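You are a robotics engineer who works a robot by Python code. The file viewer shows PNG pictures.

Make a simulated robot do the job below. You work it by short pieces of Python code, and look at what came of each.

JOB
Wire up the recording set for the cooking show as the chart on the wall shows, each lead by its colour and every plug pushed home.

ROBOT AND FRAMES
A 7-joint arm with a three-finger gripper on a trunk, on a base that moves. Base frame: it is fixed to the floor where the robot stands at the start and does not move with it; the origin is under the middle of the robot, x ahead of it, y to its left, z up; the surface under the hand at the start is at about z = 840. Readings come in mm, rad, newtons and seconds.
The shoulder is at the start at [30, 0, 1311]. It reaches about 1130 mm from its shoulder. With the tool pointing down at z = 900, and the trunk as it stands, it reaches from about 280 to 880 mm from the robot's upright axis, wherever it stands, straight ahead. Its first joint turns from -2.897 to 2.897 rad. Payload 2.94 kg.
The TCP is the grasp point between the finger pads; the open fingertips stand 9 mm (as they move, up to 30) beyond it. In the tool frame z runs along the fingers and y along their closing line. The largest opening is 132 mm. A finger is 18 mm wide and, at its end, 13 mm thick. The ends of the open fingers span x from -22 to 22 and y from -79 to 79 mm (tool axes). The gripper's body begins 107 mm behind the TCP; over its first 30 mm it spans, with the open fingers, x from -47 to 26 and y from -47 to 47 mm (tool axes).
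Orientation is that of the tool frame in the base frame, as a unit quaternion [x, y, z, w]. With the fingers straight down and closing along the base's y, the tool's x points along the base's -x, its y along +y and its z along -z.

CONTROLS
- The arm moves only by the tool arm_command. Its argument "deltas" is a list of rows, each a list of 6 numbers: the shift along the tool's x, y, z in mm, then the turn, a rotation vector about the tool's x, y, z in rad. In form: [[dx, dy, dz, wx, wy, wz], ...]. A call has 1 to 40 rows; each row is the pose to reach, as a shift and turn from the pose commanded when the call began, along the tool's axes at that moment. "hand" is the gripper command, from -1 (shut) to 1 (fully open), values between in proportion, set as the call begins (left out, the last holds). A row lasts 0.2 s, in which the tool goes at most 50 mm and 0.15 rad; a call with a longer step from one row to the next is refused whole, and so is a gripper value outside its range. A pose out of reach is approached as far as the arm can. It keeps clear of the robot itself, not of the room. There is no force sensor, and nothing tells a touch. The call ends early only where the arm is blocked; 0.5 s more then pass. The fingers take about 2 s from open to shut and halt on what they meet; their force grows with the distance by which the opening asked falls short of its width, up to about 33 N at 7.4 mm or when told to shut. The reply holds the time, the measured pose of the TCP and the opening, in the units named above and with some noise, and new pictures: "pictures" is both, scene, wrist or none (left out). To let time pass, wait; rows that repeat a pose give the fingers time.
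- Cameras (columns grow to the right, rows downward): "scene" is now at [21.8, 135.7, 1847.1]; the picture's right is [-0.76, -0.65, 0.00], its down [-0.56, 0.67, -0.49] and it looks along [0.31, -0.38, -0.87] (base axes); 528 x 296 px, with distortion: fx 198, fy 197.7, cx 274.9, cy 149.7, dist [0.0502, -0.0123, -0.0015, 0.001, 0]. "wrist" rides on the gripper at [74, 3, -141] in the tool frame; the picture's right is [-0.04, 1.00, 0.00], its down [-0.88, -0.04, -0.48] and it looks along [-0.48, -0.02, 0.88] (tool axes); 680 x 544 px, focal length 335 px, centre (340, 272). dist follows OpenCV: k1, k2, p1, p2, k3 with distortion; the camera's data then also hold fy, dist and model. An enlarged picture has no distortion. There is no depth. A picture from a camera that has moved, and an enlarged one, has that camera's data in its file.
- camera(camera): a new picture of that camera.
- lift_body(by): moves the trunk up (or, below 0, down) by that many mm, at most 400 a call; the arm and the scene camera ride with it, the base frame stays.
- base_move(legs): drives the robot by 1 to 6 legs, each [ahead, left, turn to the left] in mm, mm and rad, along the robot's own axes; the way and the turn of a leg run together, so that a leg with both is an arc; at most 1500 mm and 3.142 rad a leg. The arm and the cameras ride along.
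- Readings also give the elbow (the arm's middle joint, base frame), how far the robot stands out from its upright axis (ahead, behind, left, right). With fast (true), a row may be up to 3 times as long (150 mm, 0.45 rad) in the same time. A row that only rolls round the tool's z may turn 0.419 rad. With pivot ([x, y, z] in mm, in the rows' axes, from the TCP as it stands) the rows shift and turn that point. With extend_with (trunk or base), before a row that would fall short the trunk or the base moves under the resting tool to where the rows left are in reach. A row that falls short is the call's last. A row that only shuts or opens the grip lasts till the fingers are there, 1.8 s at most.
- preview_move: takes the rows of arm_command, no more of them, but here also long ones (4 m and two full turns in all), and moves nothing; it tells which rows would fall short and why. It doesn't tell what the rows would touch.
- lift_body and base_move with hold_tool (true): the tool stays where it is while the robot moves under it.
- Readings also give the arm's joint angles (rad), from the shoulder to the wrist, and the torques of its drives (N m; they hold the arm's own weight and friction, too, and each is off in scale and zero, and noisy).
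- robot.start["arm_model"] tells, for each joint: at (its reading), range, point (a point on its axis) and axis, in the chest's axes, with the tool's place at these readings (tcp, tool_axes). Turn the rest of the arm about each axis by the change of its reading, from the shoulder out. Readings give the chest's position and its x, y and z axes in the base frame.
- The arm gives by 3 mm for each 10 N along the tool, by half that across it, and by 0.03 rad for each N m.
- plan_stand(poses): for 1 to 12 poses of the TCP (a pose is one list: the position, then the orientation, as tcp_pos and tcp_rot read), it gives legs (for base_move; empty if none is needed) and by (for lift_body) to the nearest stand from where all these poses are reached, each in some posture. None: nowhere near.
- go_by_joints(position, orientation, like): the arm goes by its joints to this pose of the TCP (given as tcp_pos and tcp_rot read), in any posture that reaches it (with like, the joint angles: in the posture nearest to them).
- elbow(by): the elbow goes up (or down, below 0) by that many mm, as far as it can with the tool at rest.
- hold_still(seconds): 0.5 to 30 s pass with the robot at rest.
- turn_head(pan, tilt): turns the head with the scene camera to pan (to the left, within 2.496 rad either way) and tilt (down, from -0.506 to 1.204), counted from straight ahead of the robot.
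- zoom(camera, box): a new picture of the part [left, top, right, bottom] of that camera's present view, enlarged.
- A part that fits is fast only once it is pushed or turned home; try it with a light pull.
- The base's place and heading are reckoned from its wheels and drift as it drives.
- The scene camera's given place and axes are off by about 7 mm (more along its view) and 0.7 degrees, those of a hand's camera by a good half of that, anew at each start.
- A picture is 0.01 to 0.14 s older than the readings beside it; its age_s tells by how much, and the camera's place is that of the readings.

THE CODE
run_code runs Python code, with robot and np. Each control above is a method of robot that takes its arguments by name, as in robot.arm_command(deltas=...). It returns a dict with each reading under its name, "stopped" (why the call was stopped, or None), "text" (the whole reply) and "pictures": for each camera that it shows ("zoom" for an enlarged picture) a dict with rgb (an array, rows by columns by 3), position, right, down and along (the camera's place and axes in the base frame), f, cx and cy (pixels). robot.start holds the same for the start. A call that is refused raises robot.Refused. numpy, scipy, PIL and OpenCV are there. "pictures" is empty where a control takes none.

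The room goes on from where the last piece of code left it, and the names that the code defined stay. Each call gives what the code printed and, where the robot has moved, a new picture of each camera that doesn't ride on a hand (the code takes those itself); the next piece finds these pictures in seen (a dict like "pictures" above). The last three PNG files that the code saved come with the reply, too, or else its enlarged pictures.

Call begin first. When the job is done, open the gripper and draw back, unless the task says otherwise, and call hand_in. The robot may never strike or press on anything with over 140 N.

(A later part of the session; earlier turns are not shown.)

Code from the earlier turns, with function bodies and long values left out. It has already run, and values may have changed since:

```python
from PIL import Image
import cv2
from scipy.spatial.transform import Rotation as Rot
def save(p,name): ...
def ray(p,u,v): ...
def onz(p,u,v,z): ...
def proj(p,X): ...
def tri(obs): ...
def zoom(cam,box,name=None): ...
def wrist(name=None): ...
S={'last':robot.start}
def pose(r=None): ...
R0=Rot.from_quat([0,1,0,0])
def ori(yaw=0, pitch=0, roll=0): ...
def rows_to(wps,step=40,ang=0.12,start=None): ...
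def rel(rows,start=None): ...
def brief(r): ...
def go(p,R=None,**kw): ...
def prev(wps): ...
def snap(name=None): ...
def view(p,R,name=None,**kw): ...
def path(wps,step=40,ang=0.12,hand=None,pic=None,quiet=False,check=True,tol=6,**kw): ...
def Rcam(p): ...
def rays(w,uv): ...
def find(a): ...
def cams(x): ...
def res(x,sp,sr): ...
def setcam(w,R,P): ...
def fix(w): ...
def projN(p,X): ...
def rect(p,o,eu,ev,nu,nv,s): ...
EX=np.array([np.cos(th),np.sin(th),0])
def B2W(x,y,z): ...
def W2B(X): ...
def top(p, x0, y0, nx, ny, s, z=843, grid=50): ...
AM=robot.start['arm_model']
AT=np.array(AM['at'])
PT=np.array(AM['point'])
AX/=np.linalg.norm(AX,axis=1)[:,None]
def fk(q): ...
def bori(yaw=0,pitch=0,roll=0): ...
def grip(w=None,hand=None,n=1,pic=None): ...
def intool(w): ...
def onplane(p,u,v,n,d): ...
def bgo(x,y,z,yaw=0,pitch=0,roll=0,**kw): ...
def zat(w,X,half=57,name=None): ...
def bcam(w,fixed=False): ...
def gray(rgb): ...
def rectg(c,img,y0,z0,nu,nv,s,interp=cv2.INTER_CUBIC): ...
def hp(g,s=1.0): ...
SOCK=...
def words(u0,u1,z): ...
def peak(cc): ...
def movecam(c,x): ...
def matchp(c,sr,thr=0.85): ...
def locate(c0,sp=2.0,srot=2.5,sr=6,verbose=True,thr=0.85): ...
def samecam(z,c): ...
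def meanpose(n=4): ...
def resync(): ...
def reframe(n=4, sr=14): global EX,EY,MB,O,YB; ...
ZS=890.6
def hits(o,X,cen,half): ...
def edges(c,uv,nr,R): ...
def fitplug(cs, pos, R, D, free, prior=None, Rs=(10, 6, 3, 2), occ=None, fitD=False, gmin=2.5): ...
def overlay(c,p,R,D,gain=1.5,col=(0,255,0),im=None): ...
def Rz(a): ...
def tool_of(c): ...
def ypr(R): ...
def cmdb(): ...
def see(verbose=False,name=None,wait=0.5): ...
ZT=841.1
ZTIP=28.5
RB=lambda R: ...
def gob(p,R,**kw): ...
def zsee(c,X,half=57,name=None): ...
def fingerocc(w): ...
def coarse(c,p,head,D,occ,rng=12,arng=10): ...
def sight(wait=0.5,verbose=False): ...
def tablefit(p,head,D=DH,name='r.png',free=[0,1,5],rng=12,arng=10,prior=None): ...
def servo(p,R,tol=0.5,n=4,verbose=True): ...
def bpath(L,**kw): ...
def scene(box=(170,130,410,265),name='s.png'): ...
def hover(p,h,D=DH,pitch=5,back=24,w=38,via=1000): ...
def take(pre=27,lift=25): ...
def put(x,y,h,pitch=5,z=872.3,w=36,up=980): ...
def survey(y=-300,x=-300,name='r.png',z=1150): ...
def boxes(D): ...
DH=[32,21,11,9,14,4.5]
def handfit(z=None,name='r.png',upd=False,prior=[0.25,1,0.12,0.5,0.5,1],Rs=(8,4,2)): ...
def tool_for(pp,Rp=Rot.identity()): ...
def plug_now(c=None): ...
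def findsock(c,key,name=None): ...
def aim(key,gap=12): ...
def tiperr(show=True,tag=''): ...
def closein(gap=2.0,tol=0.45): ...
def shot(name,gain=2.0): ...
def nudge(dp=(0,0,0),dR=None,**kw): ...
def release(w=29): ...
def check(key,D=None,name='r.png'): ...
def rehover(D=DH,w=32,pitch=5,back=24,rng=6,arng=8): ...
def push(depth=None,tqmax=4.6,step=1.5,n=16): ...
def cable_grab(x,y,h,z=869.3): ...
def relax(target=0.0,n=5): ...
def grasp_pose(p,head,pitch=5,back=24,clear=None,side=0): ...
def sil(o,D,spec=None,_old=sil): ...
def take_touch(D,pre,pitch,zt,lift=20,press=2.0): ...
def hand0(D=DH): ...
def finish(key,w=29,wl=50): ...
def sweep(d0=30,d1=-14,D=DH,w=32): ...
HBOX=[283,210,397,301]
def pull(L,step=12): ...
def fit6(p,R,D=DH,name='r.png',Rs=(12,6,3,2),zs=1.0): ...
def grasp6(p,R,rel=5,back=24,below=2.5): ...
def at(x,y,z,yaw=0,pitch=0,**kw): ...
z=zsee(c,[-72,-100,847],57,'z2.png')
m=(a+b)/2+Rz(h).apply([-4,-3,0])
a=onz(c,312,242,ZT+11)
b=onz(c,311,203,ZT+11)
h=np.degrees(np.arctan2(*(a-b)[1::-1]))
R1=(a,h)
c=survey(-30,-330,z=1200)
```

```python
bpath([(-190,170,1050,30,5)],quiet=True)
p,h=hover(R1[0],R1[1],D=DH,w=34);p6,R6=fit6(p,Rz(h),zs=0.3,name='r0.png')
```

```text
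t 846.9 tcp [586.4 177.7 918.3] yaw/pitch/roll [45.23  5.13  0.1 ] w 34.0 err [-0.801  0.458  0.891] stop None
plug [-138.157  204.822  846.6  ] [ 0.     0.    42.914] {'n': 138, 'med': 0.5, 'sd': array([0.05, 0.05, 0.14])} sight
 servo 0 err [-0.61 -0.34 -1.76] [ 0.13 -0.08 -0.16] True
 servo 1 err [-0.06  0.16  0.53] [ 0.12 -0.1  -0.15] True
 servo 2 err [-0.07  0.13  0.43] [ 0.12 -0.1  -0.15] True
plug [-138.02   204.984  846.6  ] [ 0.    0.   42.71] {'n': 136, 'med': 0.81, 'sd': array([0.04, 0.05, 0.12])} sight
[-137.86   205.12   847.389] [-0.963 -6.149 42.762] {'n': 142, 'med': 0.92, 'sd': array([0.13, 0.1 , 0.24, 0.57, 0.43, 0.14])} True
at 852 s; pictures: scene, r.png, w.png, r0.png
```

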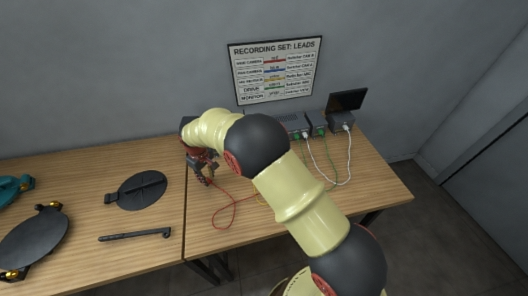

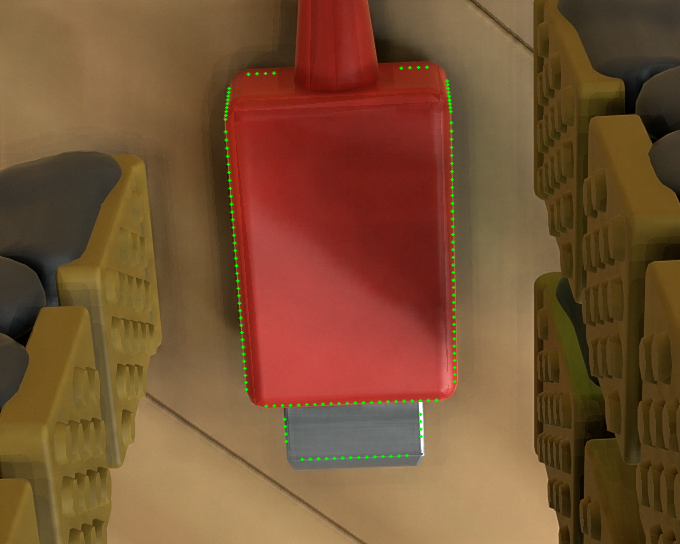

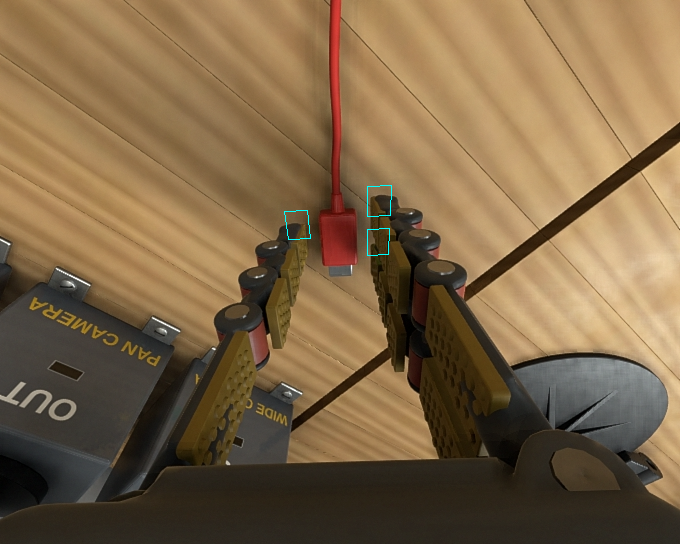

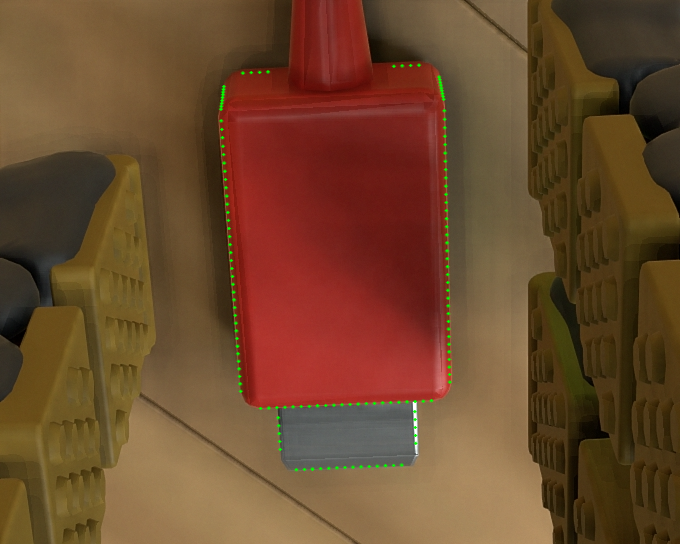

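```python
p6,R6=fit6(p6+[0,0,2],R6,zs=3,name='r0.png',Rs=(20,12,6,3,2))
print('rear underside z',(p6+R6.apply([-31,0,-5.5]))[2])
e=R6.as_euler('xyz',degrees=True);pit=5-e[1]
g,Rg=grasp_pose(p6,e[2],pit,24.5,0.8);S['grasp']=(g,Rg,p6,e[2]);print(g,ypr(Rg))
pm,Rm=tool_of(S['cam']);nudge(g+[0,0,18]-pm,Rg*Rm.inv(),step=10);sight()
take(pre=27,lift=25)
pt,Rt=tool_of(S['g0']);S['D']=DH;S['inh']=(Rt.inv().apply(p6-pt),Rt.inv()*R6)
for z in(S['g0'],S['g1']):
    inh=handfit(z,name='r.png',upd=True,prior=[3,2,3,2,3,2],Rs=(14,8,4,2));print(inh[0],(R0*inh[1]).as_euler('xyz',degrees=True))
```

```text
[-138.886  204.355  849.412] [ 0.16  -5.729 43.061] {'n': 142, 'med': 0.29, 'sd': array([0.09, 0.08, 0.18, 0.5 , 0.35, 0.08])} True
rear underside z 840.8453828312006
[-160.663  184.004  873.997] [43.06 10.73  0.  ]
before closing [0.277 0.353 0.019] [43.14 10.68 -0.06]
closed [0.185 0.55  0.026] [43.14 10.59 -0.04] 21.2
lifted 21.2
 hand shift [-0.31  0.71  0.55] [-0.33  0.21  0.19] 135 0.36
[-23.962   0.409  29.029] [-0.13   5.068  0.111]
 hand shift [ 0.46 -0.05 -0.74] [-0.14 -0.38 -0.17] 140 0.33
[-24.423   0.354  29.771] [-0.286  4.69  -0.059]
at 863 s; pictures: scene, z1.png, z2.png, r.png
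```

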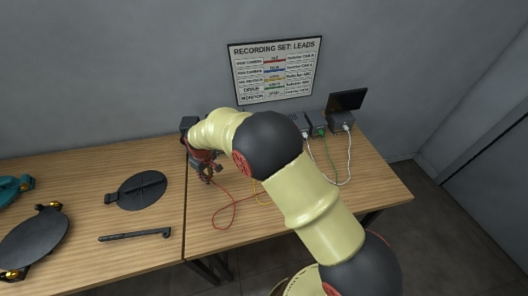

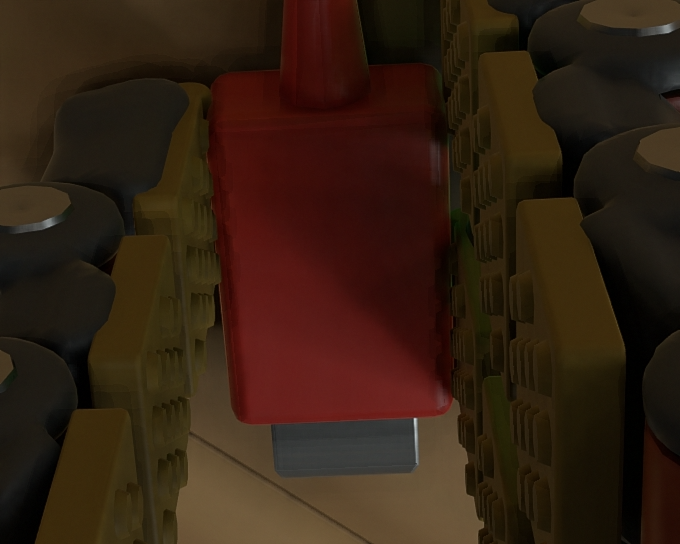

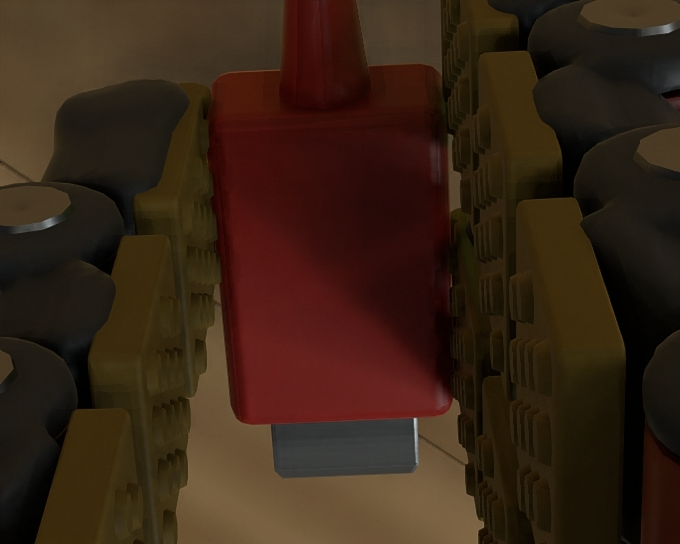

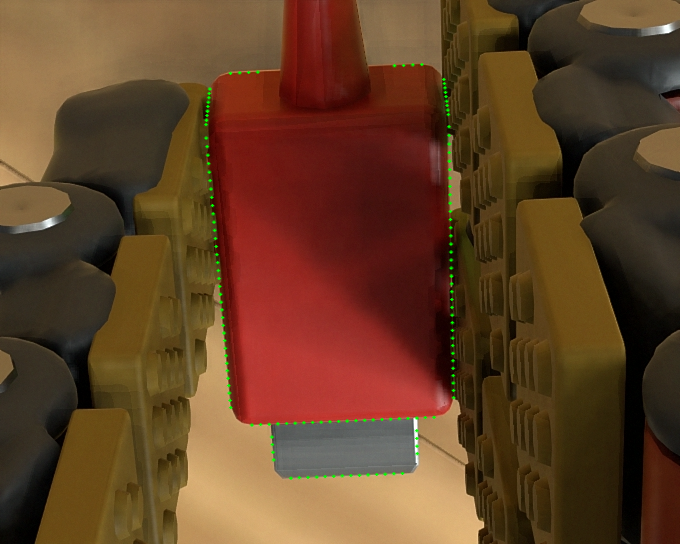

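```python
bpath([(-180,120,990,20,5),(-140,-20,1000,-10,5),(-110,-100,990,-5,5)],step=18,ang=0.08)
dn=S['last']['trunk travel left (down, up)'][0];print(dn)
r=robot.lift_body(by=max(dn+35,-110),hold_tool=True);S['last']=r;print(r['joint angles'],r['trunk travel left (down, up)'],r['stopped']);resync()
r=bpath([(-90,-136,950,0,35)],step=15,ang=0.08);print(r['joint angles'],r['elbow'],r['trunk travel left (down, up)'])
r=bpath([(-90,-100,950,0,5)],step=15,ang=0.08);print(r['joint angles'])
c=sight();save(c,'w.png')
```

```text
t 867.3 tcp [ 654.7 -106.5  991.9] yaw/pitch/roll [-1.04  5.39 -0.07] w 21.2 err [-1.11  -1.255  1.9  ] stop None
-136.0
[-0.152, 0.194, 0.379, 1.335, -0.019, 1.138, 0.18] [-35.0, 505.0] None
t 874.2 tcp [ 678.  -139.9  948.3] yaw/pitch/roll [ 3.47 34.81  0.35] w 21.2 err [-0.182 -0.079 -1.7  ] stop None
[-0.093, -0.077, 0.597, 1.655, -0.04, 0.354, 0.068] [158.6, -187.6, 1373.3] [-40.0, 500.0]
t 876.2 tcp [ 676.1 -103.9  949.4] yaw/pitch/roll [3.91 4.49 0.42] w 20.7 err [ 0.335  0.002 -0.6  ] stop None
[-0.141, 0.265, 0.396, 1.309, 0.002, 1.086, 0.075]
at 877 s; pictures: scene, w.png
```

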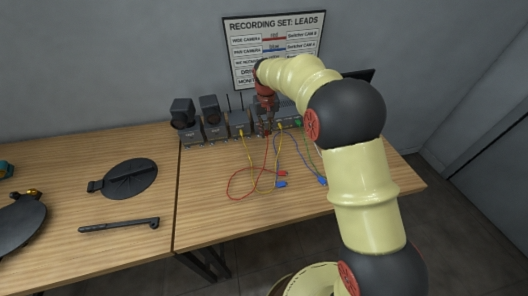

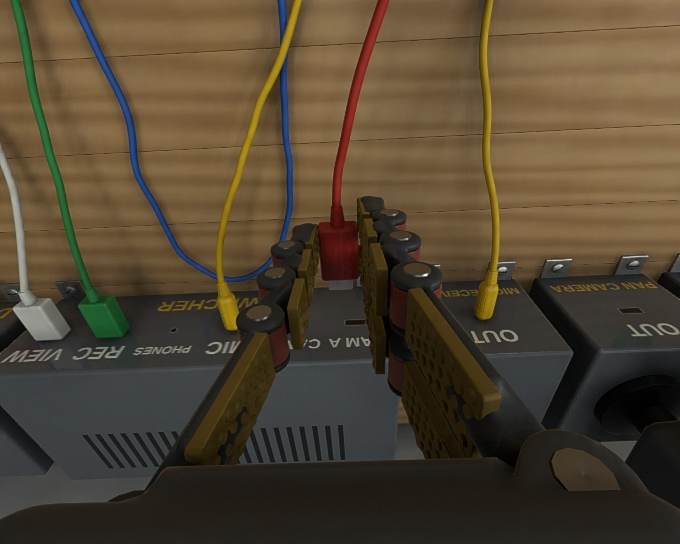

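```python
def touchcal(x,y,zc=846.95):
    pt,Rt=tool_for([x,y,zc]);gob(pt+[0,0,10],Rt,step=12,quiet=True);pm,Rm=tool_of(sight());nudge(pt+[0,0,2.5]-pm,Rt*Rm.inv(),step=4);zs=[]
    for i in range(7):
        nudge([0,0,-1]);sight();p,R=plug_now();zs.append(p[2]);print(cmdb()[0][2].round(2),p,R.as_euler('xyz',degrees=True).round(2),S['last']['joint torques'][1:6])
        if i>=2 and zs[-3]-zs[-1]<0.25:break
    c=S['cam'];p,R=plug_now();d=p-c['position'];k=(zc-p[2])/d[2];pt,Rt=tool_of(c);print('height correction',round(zc-p[2],2))
    nudge([0,0,25],step=8);sight();return (Rt.inv().apply(p+d*k-pt),S['inh'][1])
inh=handfit(name=None,upd=True,prior=[3,2,3,2,3,2],Rs=(8,4,2));print(inh[0],(R0*inh[1]).as_euler('xyz',degrees=True))
inh2=touchcal(-55,-70);print(inh2[0])
```

```text
hand shift [ 0.28 -0.11 -0.55] [-0.17 -0.95 -0.18] 139 0.52
[-24.698   0.245  30.32 ] [-0.466  3.734 -0.231]
878.23 [-54.789 -69.784 848.642] [-0.37  0.02  0.28] [-30.14, -24.31, -13.25, 0.13, -0.08]
877.23 [-54.931 -69.654 847.763] [-0.37  0.01  0.28] [-29.76, -24.39, -12.7, 0.08, -0.02]
876.23 [-55.071 -69.548 846.885] [-0.37  0.01  0.28] [-29.75, -24.21, -12.96, 0.12, -0.08]
875.23 [-55.237 -69.435 845.997] [-0.36  0.01  0.29] [-29.92, -24.28, -13.39, 0.1, -0.01]
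874.23 [-54.347 -69.586 845.2  ] [-0.37 -0.02  0.28] [-30.19, -23.89, -12.72, 0.09, 0.02]
873.23 [-54.394 -69.546 845.141] [-0.41 -0.1   0.27] [-28.24, -23.35, -11.99, 0.16, 0.11]
872.23 [-54.421 -69.721 845.117] [-0.32 -0.24  0.36] [-27.15, -21.81, -11.4, -0.06, 0.16]
height correction 1.83
[-23.639   0.29   28.409]
at 888 s; pictures: scene, 2024_zoom.png
```

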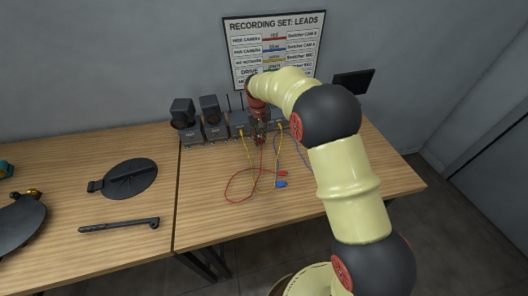

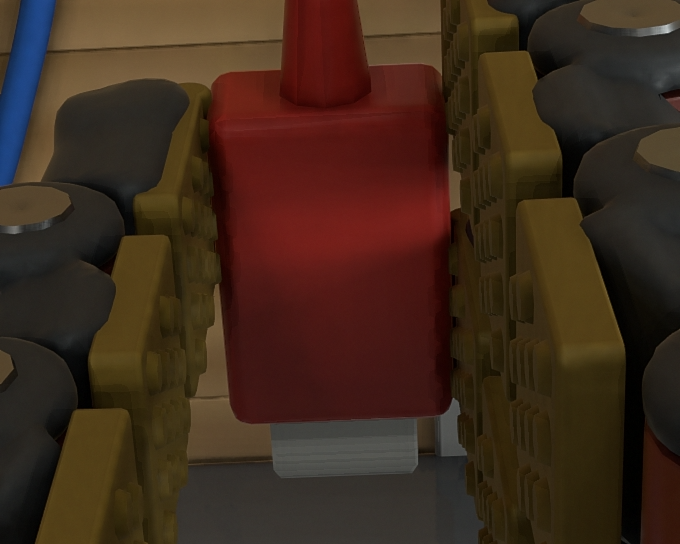

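```python
S['inh']=(inh2[0]+[0.15,0,-0.25],R0.inv()*Rot.from_euler('xyz',[-0.2,4.5,-0.2],degrees=True))
inh=handfit(name=None,upd=True,prior=[0.5,1,0.05,0.5,0.5,1]);print(inh[0],(R0*inh[1]).as_euler('xyz',degrees=True))
aim('CAMB')
```

```text
hand shift [-0.07  0.04 -0.02] [-0.07  0.09  0.21] 136 0.66
[-23.415   0.332  28.178] [-0.256  4.586  0.014]
t 890.5 tcp [ 721.6 -137.5  915.4] yaw/pitch/roll [3.8  4.25 0.32] w 20.7 err [ 0.059  0.149 -1.414] stop None
 servo 0 err [ 0.3  -0.13  1.37] [-0.16 -0.34 -0.02] True
 servo 1 err [-0.16 -0.17 -0.41] [ 0.04  0.07 -0.01] True
 servo 2 err [-0.04 -0.31  0.47] [ 0.03  0.08 -0.01] True
 servo 3 err [-0.06 -0.29  0.46] [ 0.03  0.08 -0.01] True
locate n 15 d [-0.56  0.51  1.5  -0.1  -1.34  0.79] sd [0.18 0.19 0.15 0.55 1.11 0.48] rms 0.038
 hand shift [ 0.04 -0.02 -0.07] [-0.18 -0.05  0.07] 135 0.69
 socket CAMB [ 0.    0.19 -0.04] ncc 0.95
tip - socket [-11.906   0.091  -0.377] plug rpy [-0.03  -0.079  0.009]
at 894 s; pictures: scene, w.png, z1.png
```

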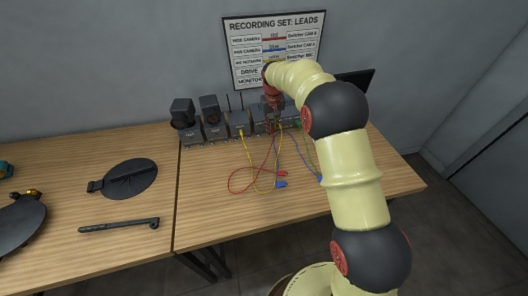

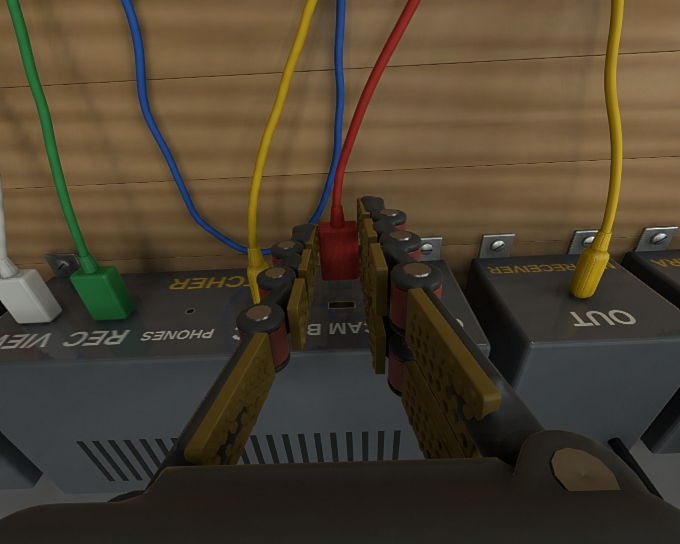

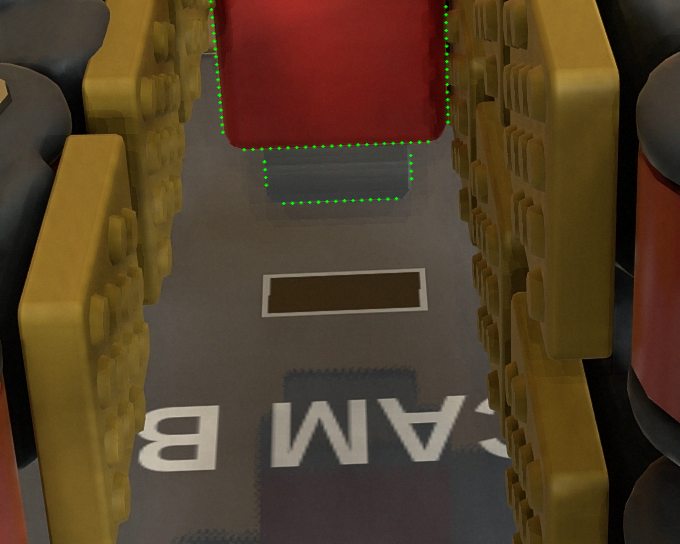

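```python
closein();e=push(depth=4.4,step=1.2);relax()
```

```text
tip [-11.9    0.1   -0.38] rpy [-0.03 -0.08  0.01] cmd [ -46.44 -137.22  918.23] w 20.7 fix True tq [0.06, -31.37, -24.66, -13.38, 0.1, -0.09, 0.05]
 tip [-2.24 -0.41  0.72] rpy [-0.   -0.09  0.02] cmd [ -36.54 -137.31  918.6 ] w 20.7 fix True tq [0.11, -31.51, -24.64, -13.64, 0.12, 0.01, 0.04]
 tip [-2.32 -0.25 -0.16] rpy [-0.01 -0.07  0.03] cmd [ -36.54 -137.02  918.1 ] w 20.7 fix True tq [-0.18, -31.75, -24.73, -13.32, 0.11, -0.08, 0.01]
 tip [-1.04 -0.39  0.13] rpy [-0.01 -0.08  0.02] cmd [ -35.34 -137.02  918.1 ] w 20.7 fix True tq [-0.28, -31.94, -24.83, -13.41, 0.1, -0.13, 0.01]
 tip [-0.18 -0.44  0.53] rpy [-0.   -0.09  0.03] cmd [ -34.14 -137.02  918.1 ] w 20.7 fix True tq [0.15, -31.66, -24.2, -13.62, 0.1, -0.15, 0.01]
 tip [ 0.41 -0.52  0.48] rpy [-0.01 -0.12  0.03] cmd [ -32.94 -137.02  918.1 ] w 20.7 fix True tq [-0.04, -29.51, -24.33, -13.44, 0.06, -0.5, 0.03]
 tip [ 1.55 -0.11  0.43] rpy [-0.07 -0.04 -0.03] cmd [ -31.74 -137.02  918.1 ] w 20.7 fix True tq [-0.49, -29.53, -24.35, -13.94, 0.18, -0.97, 0.02]
 tip [ 1.93 -0.1   0.5 ] rpy [-0.04  0.04  0.02] cmd [ -30.54 -137.02  918.1 ] w 20.7 fix True tq [0.41, -29.53, -23.85, -13.85, 0.04, -1.37, -0.07]
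 tip [ 2.38 -0.18  0.52] rpy [-0.01  0.2   0.05] cmd [ -29.34 -137.02  918.1 ] w 20.7 fix True tq [0.68, -29.6, -24.56, -14.89, -0.18, -1.96, 0.05]
 tip [ 3.14 -0.09  0.52] rpy [-0.07  0.26 -0.02] cmd [ -28.14 -137.02  918.1 ] w 20.7 fix True tq [0.01, -30.41, -24.54, -15.01, 0.12, -2.11, 0.02]
 tip [ 3.91 -0.06  0.5 ] rpy [-0.09  0.42 -0.03] cmd [ -26.94 -137.02  918.1 ] w 20.7 fix True tq [-0.17, -30.18, -25.53, -16.58, 0.16, -2.98, -0.04]
 tip [ 4.6  -0.06  0.48] rpy [-0.07  0.55 -0.02] cmd [ -25.74 -137.02  918.1 ] w 20.7 fix True tq [0.05, -30.2, -26.06, -17.2, 0.13, -3.72, 0.03]
relax tip [ 4.61 -0.04  0.51] rpy [-0.06  0.1  -0.  ] cmd [ -28.74 -137.02  918.1 ] w 20.7 fix True tq [0.2, -31.02, -24.11, -13.64, 0.03, -1.21, 0.0]
relax tip [ 4.6  -0.02  0.52] rpy [-0.08 -0.17 -0.03] cmd [ -30.07 -137.02  918.1 ] w 20.7 fix True tq [-0.49, -30.69, -23.13, -12.72, 0.11, -0.18, 0.07]
at 907 s; pictures: scene
```

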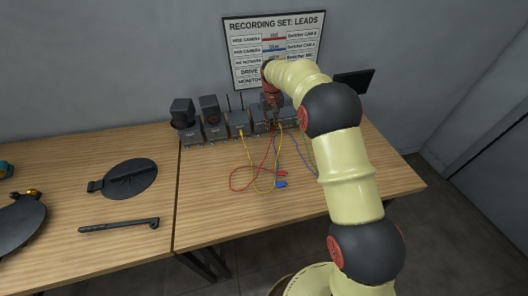

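```python
def lean(key,phi=35,back=20,zt=-7):
    p0,Rp=plug_now();p0=np.array([p0[0]+(0 if True else 0),S['sock'][1],ZS]);grip(28);c=sight(1.0)
    z=samecam(zoom('wrist',HBOX),c);q=fitplug([z],p0,Rot.identity(),DH,[0,1,4,5],Rs=(12,6,3,2),occ=lambda c,Xw,X,spec:spec[:,0]>0,prior=np.array([2,1,1,1]));print('free plug',q[0],q[1].as_euler('xyz',degrees=True),q[3])
    Image.fromarray(overlay(z,q[0],q[1],DH,2)).save('z1.png');p0=q[0]
    R=ori(0,phi);g=p0+[-back,0,zt]-R.apply([0,0,28.4]);pm,Rm=tool_of(c);pc,Rc=cmdb()
    nudge(g+[-1.5,0,0]-pm,R*Rm.inv(),ang=0.05);servo(g,R,tol=0.4,n=3)
    c=S['cam'];save(c,'w.png');z=zsee(c,p0+[-14,0,0]);q=fitplug([z],p0,q[1],DH,[0,1,2,4,5],Rs=(12,6,3,2),occ=lambda c,Xw,X,spec:spec[:,0]>0,prior=np.array([0.3,1,0.3,1,1]));print('free plug',q[0],q[1].as_euler('xyz',degrees=True),q[3])
    Image.fromarray(overlay(z,q[0],q[1],DH,2)).save('z2.png');S['leanplug']=q[:2];print(S['last']['joint angles'])
lean('CAMB')
```

```text
free plug [  -3.937 -136.22   890.6  ] [ 0.011 -1.158 -1.094] {'n': 118, 'med': 0.48, 'sd': array([0.07, 0.04, 0.58, 0.13])}
 servo 0 err [ 1.22 -0.35 -0.42] [-0.17 -0.03 -0.01] True
 servo 1 err [ 0.15 -0.23  0.44] [-0.17 -0.07  0.  ] True
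 servo 2 err [-0.64 -0.06  0.26] [-0.17 -0.07  0.  ] True
 servo 3 err [-0.12 -0.25 -0.01] [-0.17 -0.06 -0.  ] True
free plug [  -3.539 -136.172  890.813] [ 0.007 -1.796 -0.926] {'n': 118, 'med': 0.27, 'sd': array([0.16, 0.04, 0.08, 0.16, 0.1 ])}
[-0.091, 0.073, 0.606, 1.543, -0.037, 0.307, 0.058]
at 916 s; pictures: scene, z1.png, w.png, z2.png
```

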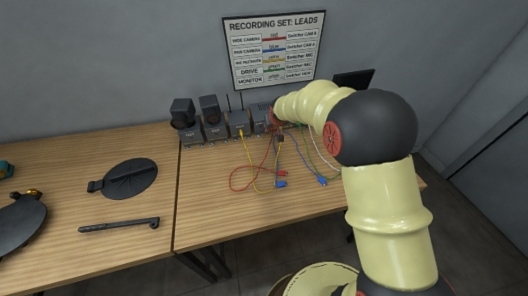

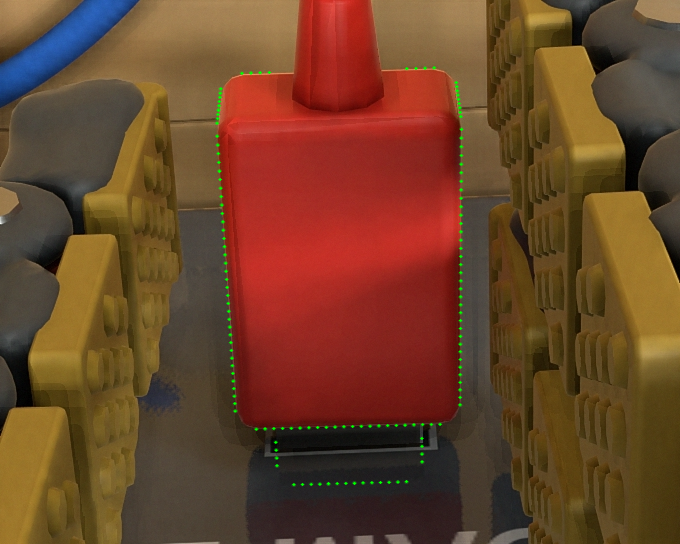

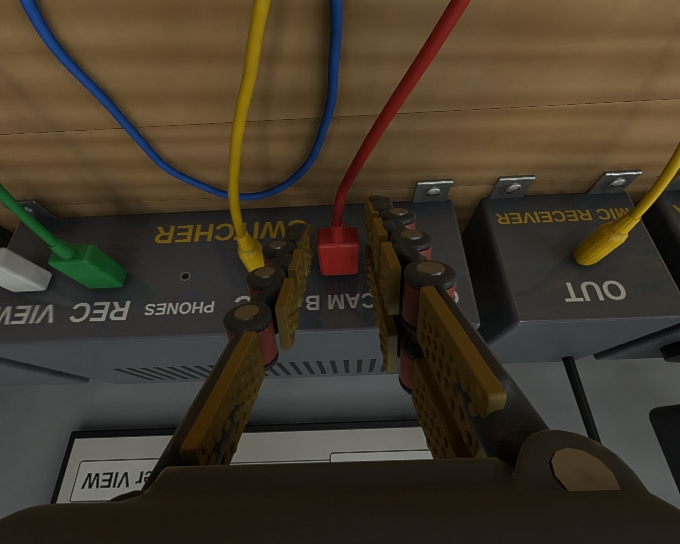

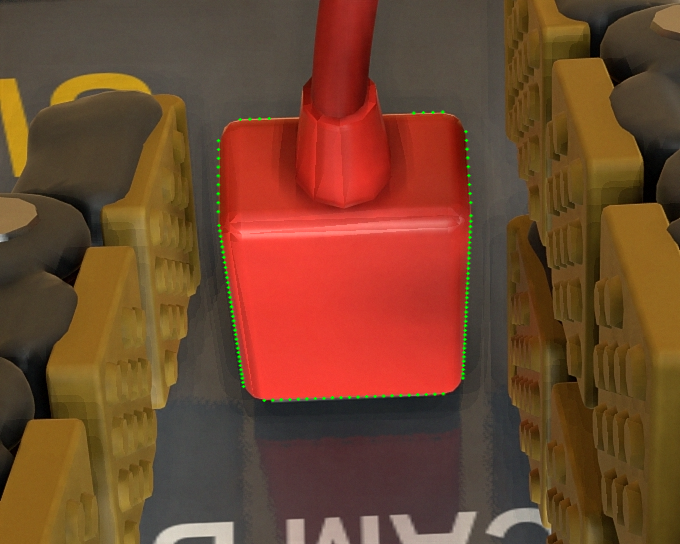

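```python
def regrip(x0):
    grip(hand=-1);c=sight(1.0);print('width',S['last']['width'],S['last']['joint torques'])
    p0,R0p=S['leanplug'];z=samecam(zoom('wrist',HBOX),c)
    q=fitplug([z],[x0,p0[1],p0[2]],R0p,DH,[0,1,2,3,4,5],Rs=(10,6,3,2),occ=lambda c,Xw,X,spec:spec[:,0]>0,prior=np.array([0.05,1,0.5,0.3,1,1]));print('held plug',q[0],q[1].as_euler('xyz',degrees=True),q[3])
    pt,Rt=tool_of(c);S['inh']=(Rt.inv().apply(q[0]-pt),Rt.inv()*q[1]);print('in hand',S['inh'][0],(R0*S['inh'][1]).as_euler('xyz',degrees=True))
    for i in range(12):
        nudge([-1.5,0,0]);e=tiperr()
        if e[0]<-2 or abs(S['last']['joint torques'][5])>4.6:break
    handfit(name='r.png',prior=[0.12,1,0.25,0.5,0.5,1])
regrip(-3.8)
```

```text
width 21.0 [-0.34, -25.14, -24.0, -13.37, 0.18, -1.43, 0.0]
held plug [  -3.788 -135.993  890.945] [ 0.149 -1.737 -1.556] {'n': 118, 'med': 0.43, 'sd': array([0.05, 0.05, 0.05, 0.2 , 0.14, 0.13])}
in hand [-20.753  -0.149  33.996] [-0.997 33.083 -1.804]
 tip [ 5.18 -0.17  0.67] rpy [ 0.15 -1.86 -1.41] cmd [ -42.   -136.65  908.29] w 21.0 fix True tq [0.61, -25.71, -23.15, -12.32, 0.14, -0.61, 0.01]
 tip [ 1.16 -0.46  0.65] rpy [ 0.15 -1.7  -1.54] cmd [ -43.5  -136.65  908.29] w 21.0 fix True tq [-0.52, -24.39, -24.08, -14.51, 0.04, -1.67, 0.04]
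 tip [ 0.25 -0.16  0.65] rpy [ 0.16 -1.75 -1.56] cmd [ -45.   -136.65  908.29] w 21.0 fix True tq [-0.69, -25.44, -23.79, -13.59, 0.23, -1.44, 0.03]
 tip [-1.31 -0.5   0.75] rpy [ 0.15 -1.78 -1.53] cmd [ -46.5  -136.65  908.29] w 21.0 fix True tq [0.18, -24.41, -23.78, -13.11, 0.1, -1.4, 0.06]
 tip [-2.47 -0.11  0.92] rpy [ 0.16 -1.77 -1.53] cmd [ -48.   -136.65  908.29] w 21.0 fix True tq [-0.42, -24.31, -23.63, -13.3, 0.04, -1.39, 0.01]
 hand shift [ 0.08  0.07 -0.12] [-0.   -0.04  0.16] 118 0.26
at 923 s; pictures: scene, r.png
```

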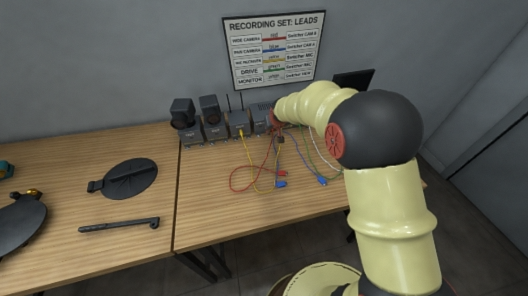

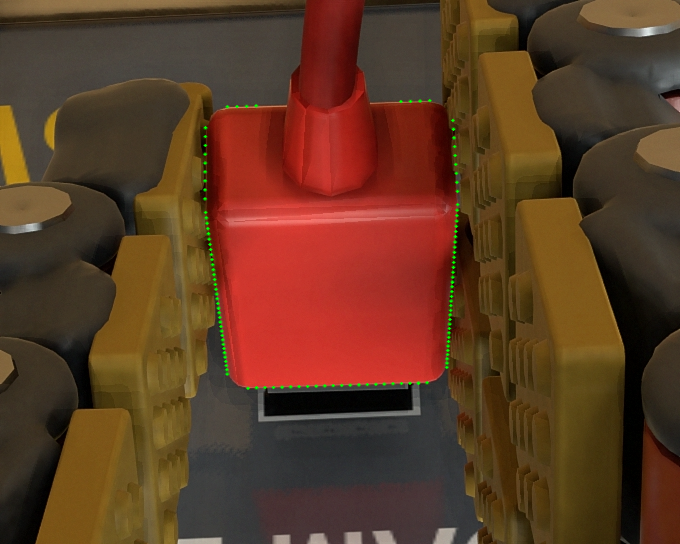

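```python
nudge([-30,0,5],step=10)
bpath([(-120,-110,960,0,33),(-130,50,965,10,33),(-130,200,950,10,33)],step=18,ang=0.08)
pt,Rt=tool_for([-9-30,SOCK['WIDE'],ZS]);gob(pt+[-20,0,8],Rt,step=15);r=gob(pt,Rt,step=10);print(r['joint angles'],r['joint torques'])
c=sight(verbose=True);save(c,'w.png');print(tool_of(c)[0]-pt);scene((150,85,250,141))
```

```text
t 928.8 tcp [615.9 194.  950.5] yaw/pitch/roll [13.72 32.78  0.27] w 21.0 err [0.188 1.265 0.5  ] stop None
t 930.1 tcp [648.7 218.5 915.5] yaw/pitch/roll [ 5.39 32.83  0.44] w 21.0 err [-0.415 -0.033 -0.248] stop None
t 931.3 tcp [671.4 219.3 907.9] yaw/pitch/roll [ 5.39 32.83  0.44] w 21.0 err [ 2.33  -0.576  0.152] stop None
[-0.681, 0.265, 0.581, 1.246, -0.536, 0.616, 0.965] [-0.47, -30.27, -24.92, -13.87, -0.52, -0.8, 0.03]
locate n 14 d [-0.07 -0.24  0.05  0.16 -0.29 -0.13] sd [0.32 0.24 0.38 0.53 1.82 1.09] rms 0.031
[ 1.189 -0.277  0.463]
at 932 s; pictures: scene, w.png, s.png
```

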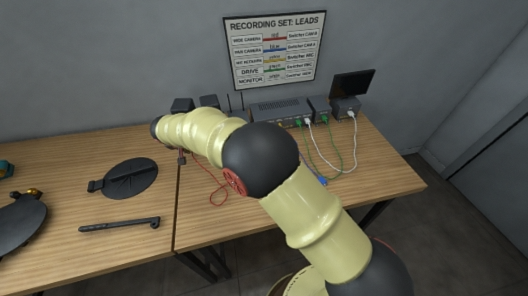

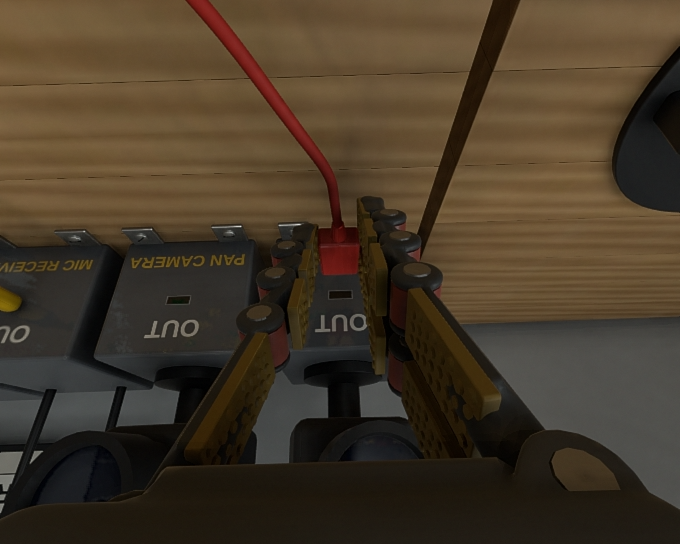

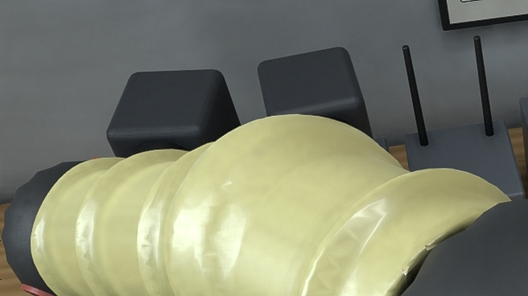

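```python
X=onplane(c,382,418,[1,0,0],-34.3);print('lens lower edge',X)
pt,Rt=tool_for([0,SOCK['WIDE'],ZS])
for nm,P_ in[('lower',X),('top',np.array([-34.3,240.6,2*1002.7-X[2]])),('side',np.array([-39,216,1002.7]))]:print(nm,Rt.inv().apply(P_-pt))
def jac_fx():
    r=S['last'];q=r['joint angles'];R=np.eye(3);t=np.zeros(3);ax=[];pts=[]
    for i in range(7):
        ax.append(R@AX[i]);pts.append(R@PT[i]+t);Ri=Rot.from_rotvec(AX[i]*(q[i]-AT[i])).as_matrix();t=t+R@(PT[i]-Ri@PT[i]);R=R@Ri
    tip=R@np.array(AM['tcp'])+t+R@np.array(AM['tool_axes']).T@S['inh'][0]
    return np.array([np.cross(a,tip-p)@EX for a,p in zip(ax,pts)])/1000
def base_tq(n=4):
    L=[]
    for i in range(n):S['last']=robot.hold_still(seconds=0.5);L.append(S['last']['joint torques'])
    S['tq0']=np.mean(L,0);S['J']=jac_fx();print('baseline',S['tq0'],'per N',S['J'])
def force():
    d=(np.array(S['last']['joint torques'])-S['tq0'])[4:6];J=S['J'][4:6];return float(d@J/(J@J))
def push2(depth=None,fmax=17,step=1.5,n=18):
    L=S['D'][3];last=None
    for i in range(n):
        nudge([step,0,0]);e=tiperr(False);F=force();print('tip',e.round(2),'F',round(F,1),plug_now()[1].as_euler('xyz',degrees=True).round(1),S['last']['width'],S['fixed'])
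        if depth is not None and e[0]>=depth:return e
        if e[0]<1.0 and F>6:print('BLOCKED at the mouth');return e
        if F>fmax:return e
        if last is not None and e[0]>L-0.6 and e[0]-last<0.2 and F>13:return e
        last=e[0]
    return e
def relax2():
    for i in range(6):
        F=force()
        if abs(F)<1.8:break
        nudge([np.clip(-F*0.3,-3,3),0,0]);e=tiperr(False);print('relax',e.round(2),round(force(),1))
aim('WIDE',gap=14);base_tq()
```

```text
lens lower edge [-34.3   242.079 972.211]
lower [-36.982  18.545 -52.838]
top [ -70.247   17.08  -103.944]
side [-49.122  -7.394 -81.326]
t 933.7 tcp [685.8 221.1 907.5] yaw/pitch/roll [ 5.39 32.83  0.44] w 21.0 err [ 0.767  0.15  -0.248] stop None
 servo 0 err [-1.02 -0.46  0.36] [-0.33 -0.36 -0.05] True
 servo 1 err [-0.25  0.01 -0.83] [ 0.34 -0.1  -0.08] True
 servo 2 err [-0.23 -0.35  0.43] [-0.1  -0.01 -0.05] True
 servo 3 err [-0.2  -0.33  0.46] [-0.1  -0.01 -0.05] True
locate n 13 d [-0.45  0.21  0.5  -1.43 -0.14  0.27] sd [0.28 0.23 0.34 0.55 1.72 1.12] rms 0.028
 hand shift [ 0.04  0.23 -0.06] [ 0.04 -0.03  0.55] 118 0.33
 socket WIDE [0.   0.13 0.29] ncc 0.96
tip - socket [-13.812   0.269  -0.748] plug rpy [0.102 0.011 0.046]
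baseline [ -0.297 -30.9   -25.823 -14.035  -0.502  -0.75    0.053] per N [ 0.371 -0.063 -0.239 -0.333 -0.116 -0.134  0.   ]
at 939 s; pictures: scene, w.png, z1.png
```

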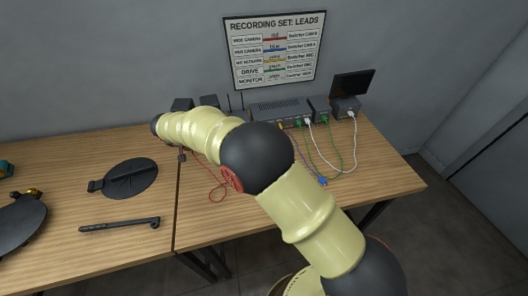

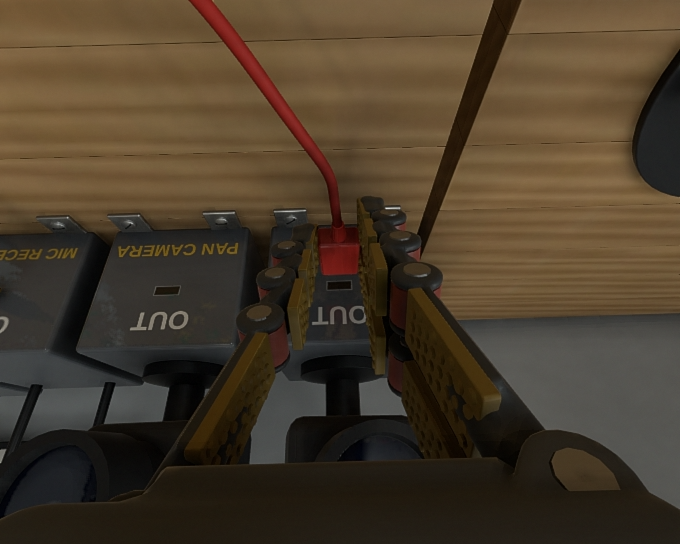

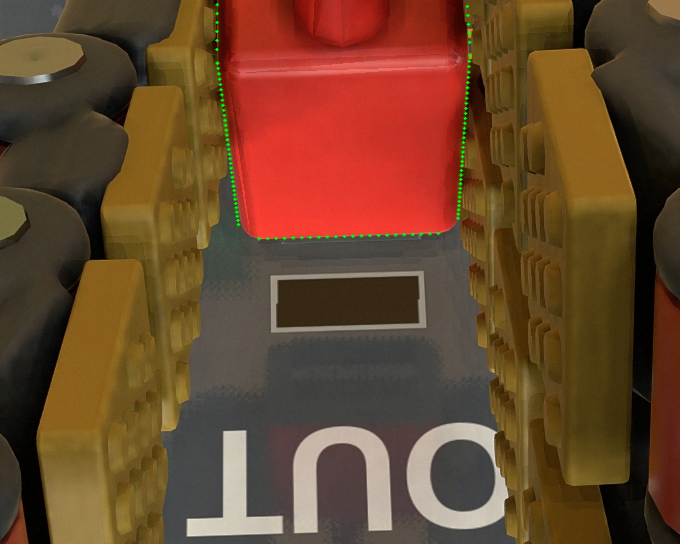

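```python
handfit(name=None,upd=True,prior=[0.12,1,0.25,0.5,0.5,1]);S['sock']=S['sock']+[0,0,0.3]
closein();base_tq(3);e=push2();handfit(name='r.png',prior=[0.12,1,0.25,0.5,0.5,1]);save(S['cam'],'w.png')
```

```text
hand shift [ 0.06  0.23 -0.1 ] [ 0.02 -0.04  0.57] 118 0.28
 tip [-13.7    0.6   -1.07] rpy [ 0.12 -0.03  0.61] cmd [-60.3  222.8  907.83] w 21.0 fix True tq [-0.46, -30.58, -26.0, -14.44, -0.52, -0.78, 0.06]
 tip [-2.18 -0.88  0.49] rpy [ 0.11 -0.04  0.6 ] cmd [-48.6  222.2  908.89] w 21.0 fix True tq [0.04, -31.42, -26.01, -14.4, -0.5, -0.79, 0.04]
 tip [-2.35 -0.43  0.14] rpy [ 0.11 -0.04  0.6 ] cmd [-48.6  222.82 908.55] w 21.0 fix True tq [-0.14, -31.28, -25.71, -13.92, -0.52, -0.82, 0.05]
baseline [ -0.29  -31.41  -25.98  -14.007  -0.5    -0.767   0.053] per N [ 0.371 -0.062 -0.238 -0.331 -0.115 -0.138  0.001]
tip [-1.23 -0.37 -0.01] F 0.1 [0.1 0.  0.6] 21.0 True
tip [-0.06 -0.38 -0.23] F 0.3 [ 0.1 -0.1  0.6] 21.0 True
tip [ 1.46  0.02 -0.  ] F 0.6 [ 0.1 -0.   0.7] 21.0 True
tip [ 1.67 -0.04 -0.02] F 2.4 [ 0.1 -0.   0.6] 21.0 True
tip [2.94 0.16 0.01] F 5.7 [0.  0.1 0.6] 21.0 True
tip [ 3.94  0.2  -0.06] F 7.2 [-0.   0.2  0.6] 21.0 True
tip [ 4.4   0.19 -0.05] F 9.7 [0.  0.3 0.6] 21.0 True
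tip [ 4.93  0.23 -0.06] F 11.6 [0.  0.4 0.6] 21.0 True
tip [ 5.59  0.22 -0.1 ] F 12.9 [0.  0.4 0.6] 21.0 True
tip [ 8.98  0.26 -0.11] F 9.2 [0.  0.3 0.6] 21.0 True
tip [ 9.29  0.25 -0.15] F 10.4 [0.  0.4 0.6] 21.0 True
tip [ 9.36  0.25 -0.15] F 13.6 [0.  0.3 0.5] 21.0 True
 hand shift [ 0.02  0.03 -0.07] [-0.11  0.27  0.17] 118 0.28
at 955 s; pictures: scene, r.png, w.png
```

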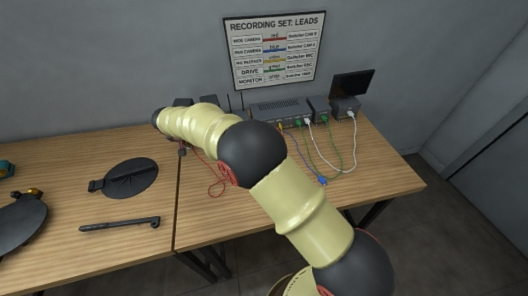

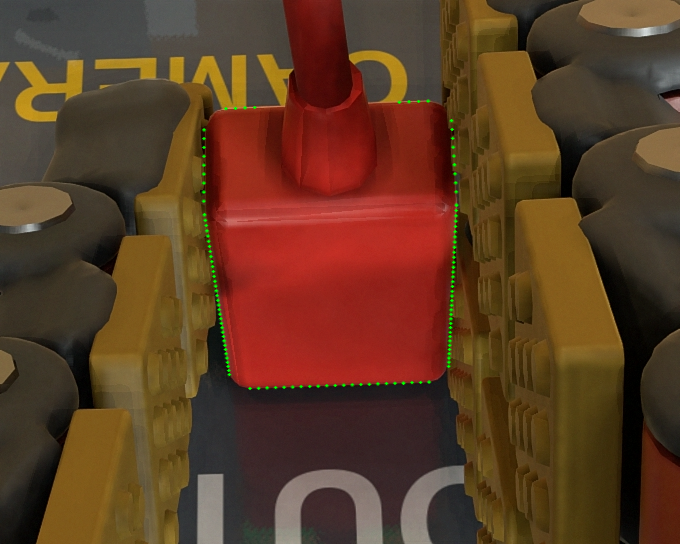

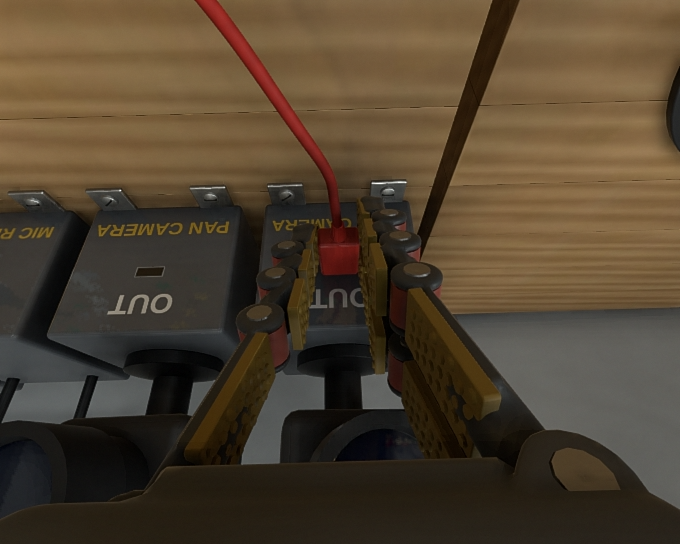

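```python
def finish2(key):
    nudge([1,0,0]);print(tiperr(False),force());relax2();nudge([-1.5,0,0]);print('pull',tiperr(False),force());nudge([2.2,0,0]);print(tiperr(False),force());relax2()
    grip(30);robot.hold_still(seconds=0.8);nudge([-24,0,32],step=8);nudge([-25,0,15],step=12);grip(50)
    # an upright look from well in front of the lens
    bpath([(-105,SOCK[key],960,0,15)],step=15,quiet=True);check(key,name='z1.png')
finish2('WIDE')
bpath([(-200,150,1020,0,10)],quiet=True);c=survey(-80,-330,z=1150);save(c,'w.png')
```

```text
[ 9.391  0.245 -0.166] 16.58825746156269
relax [ 9.39  0.25 -0.15] 12.7
relax [ 9.42  0.25 -0.13] 4.3
relax [ 9.34  0.25 -0.08] 1.5
pull [ 9.39   0.239 -0.09 ] -4.987677107502401
[ 9.404  0.228 -0.123] -0.6164903517664954
WIDE body front at [0.52 0.2  0.  ] [0.   0.   0.39] {'n': 118, 'med': 0.1, 'sd': array([0.05, 0.04, 0.1 ])}
at 973 s; pictures: scene, z1.png, r.png, w.png
```

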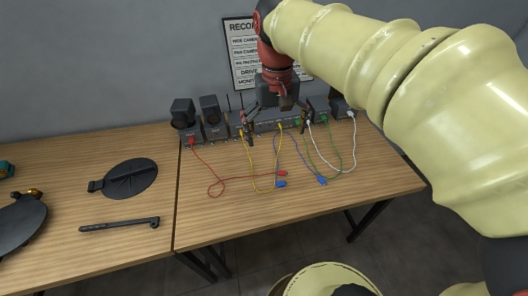

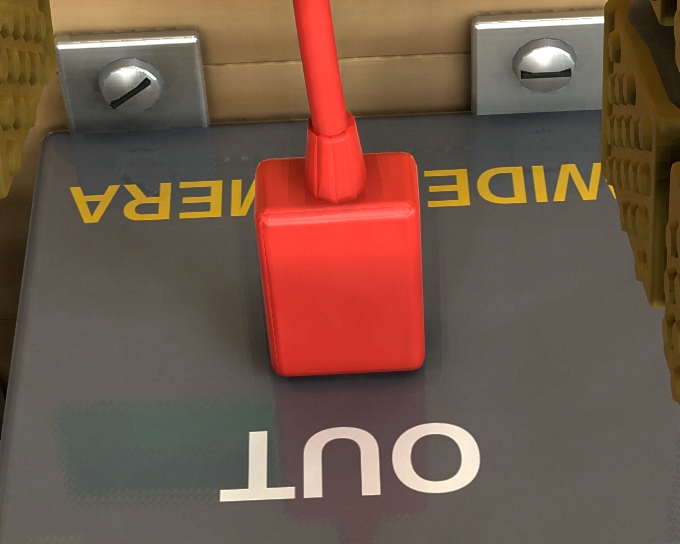

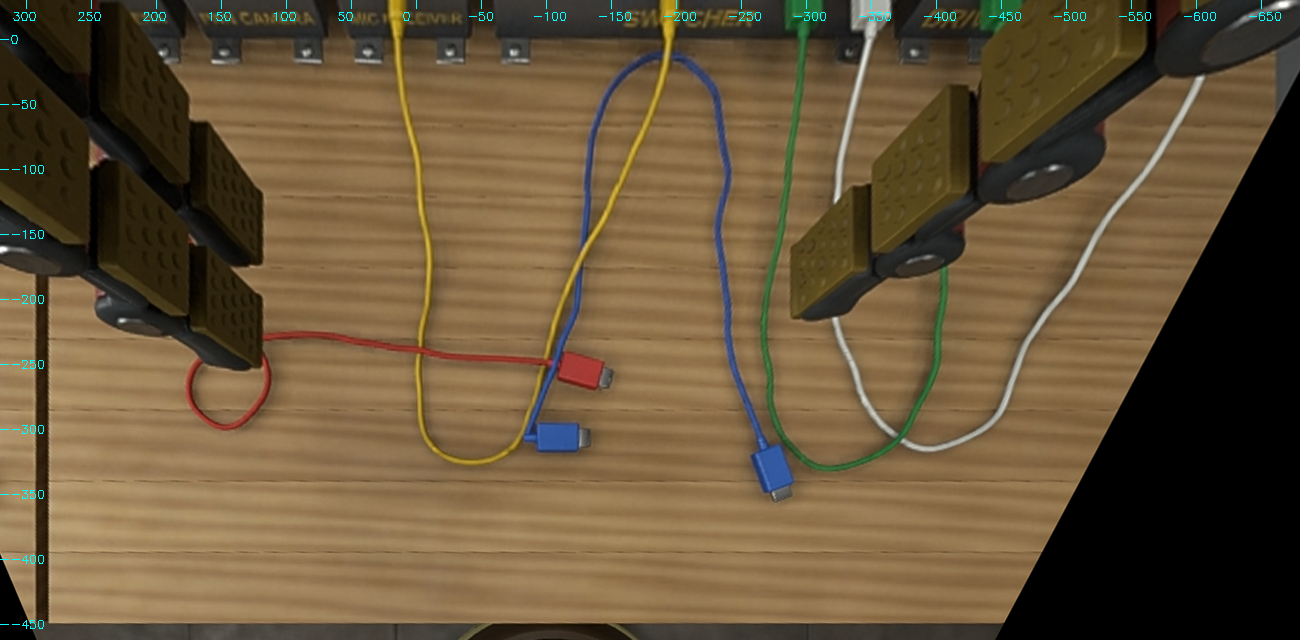

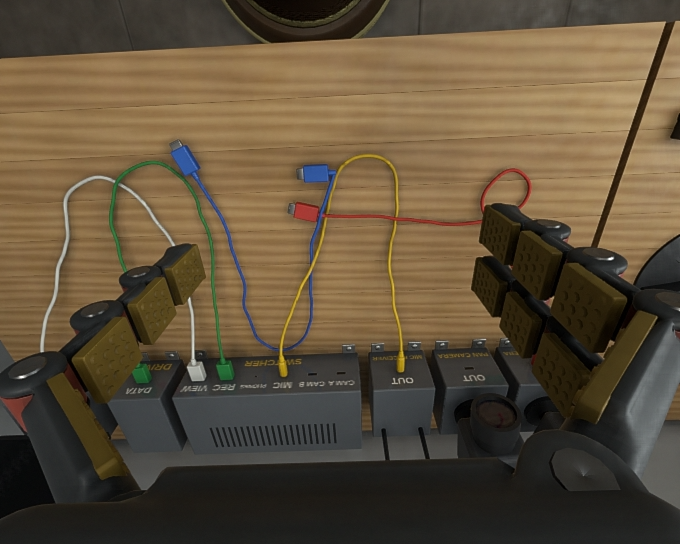

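```python
a=onz(c,301.5,173,ZT+11);b=onz(c,326,172.5,ZT+11);h=np.degrees(np.arctan2(*(a-b)[1::-1]));print(a,h)
def footprint(g,Rg,w,name='w.png'):
    c=S['cam'];im=np.clip(c['rgb']*1.4,0,255).astype(np.uint8).copy()
    for x0,x1,s in((-9,9,-1),(-22,-4,1),(4,22,1)):
        Q=np.array([g+Rg.apply([x,s*y,ZTIP]) for x,y in((x0,w/2),(x1,w/2),(x1,w/2+13),(x0,w/2+13))]);Q[:,2]=ZT+3
        cv2.polylines(im,[projN(c,Q).round().astype(np.int32)],True,(0,255,255),1)
    Image.fromarray(im).save(name)
def wrap(a):return (a+180)%360-180
def revpose(p,h,back=15,clear=1.2):
    R=ori(wrap(h+180),0);return np.array([p[0],p[1],ZT+clear+ZTIP])+Rz(h).apply([-back,0,0]),R
def hover_rev(p,h,w=34,back=15,via=1000):
    g,Rg=revpose(p,h,back);grip(w);gob([g[0],g[1],via],Rg,quiet=True);gob(g+[0,0,45],Rg)
    p,h=tablefit(p,h,DH);g,Rg=revpose(p,h,back);gob(g+[0,0,18],Rg,quiet=True,step=15)
    p,h=tablefit(p,h,DH,rng=4,arng=2);g,Rg=revpose(p,h,back);S['grasp']=(g,Rg,p,h);footprint(g,Rg,w)
hover_rev(a,h)
```

```text
[-308.987 -125.782  852.1  ] -91.59542905359478
t 979.1 tcp [ 457.4 -128.8  915.4] yaw/pitch/roll [92.11  0.33  0.32] w 34.1 err [-1.013  0.542 -0.4  ] stop None
plug [-307.313 -124.727  846.6  ] [  0.      0.    -90.519] {'n': 128, 'med': 0.34, 'sd': array([0.04, 0.03, 0.12])} sight
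plug [-309.715 -123.643  846.6  ] [  0.     0.   -90.41] {'n': 128, 'med': 0.37, 'sd': array([0.02, 0.03, 0.09])} readings
at 981 s; pictures: scene, r.png, w.png
```

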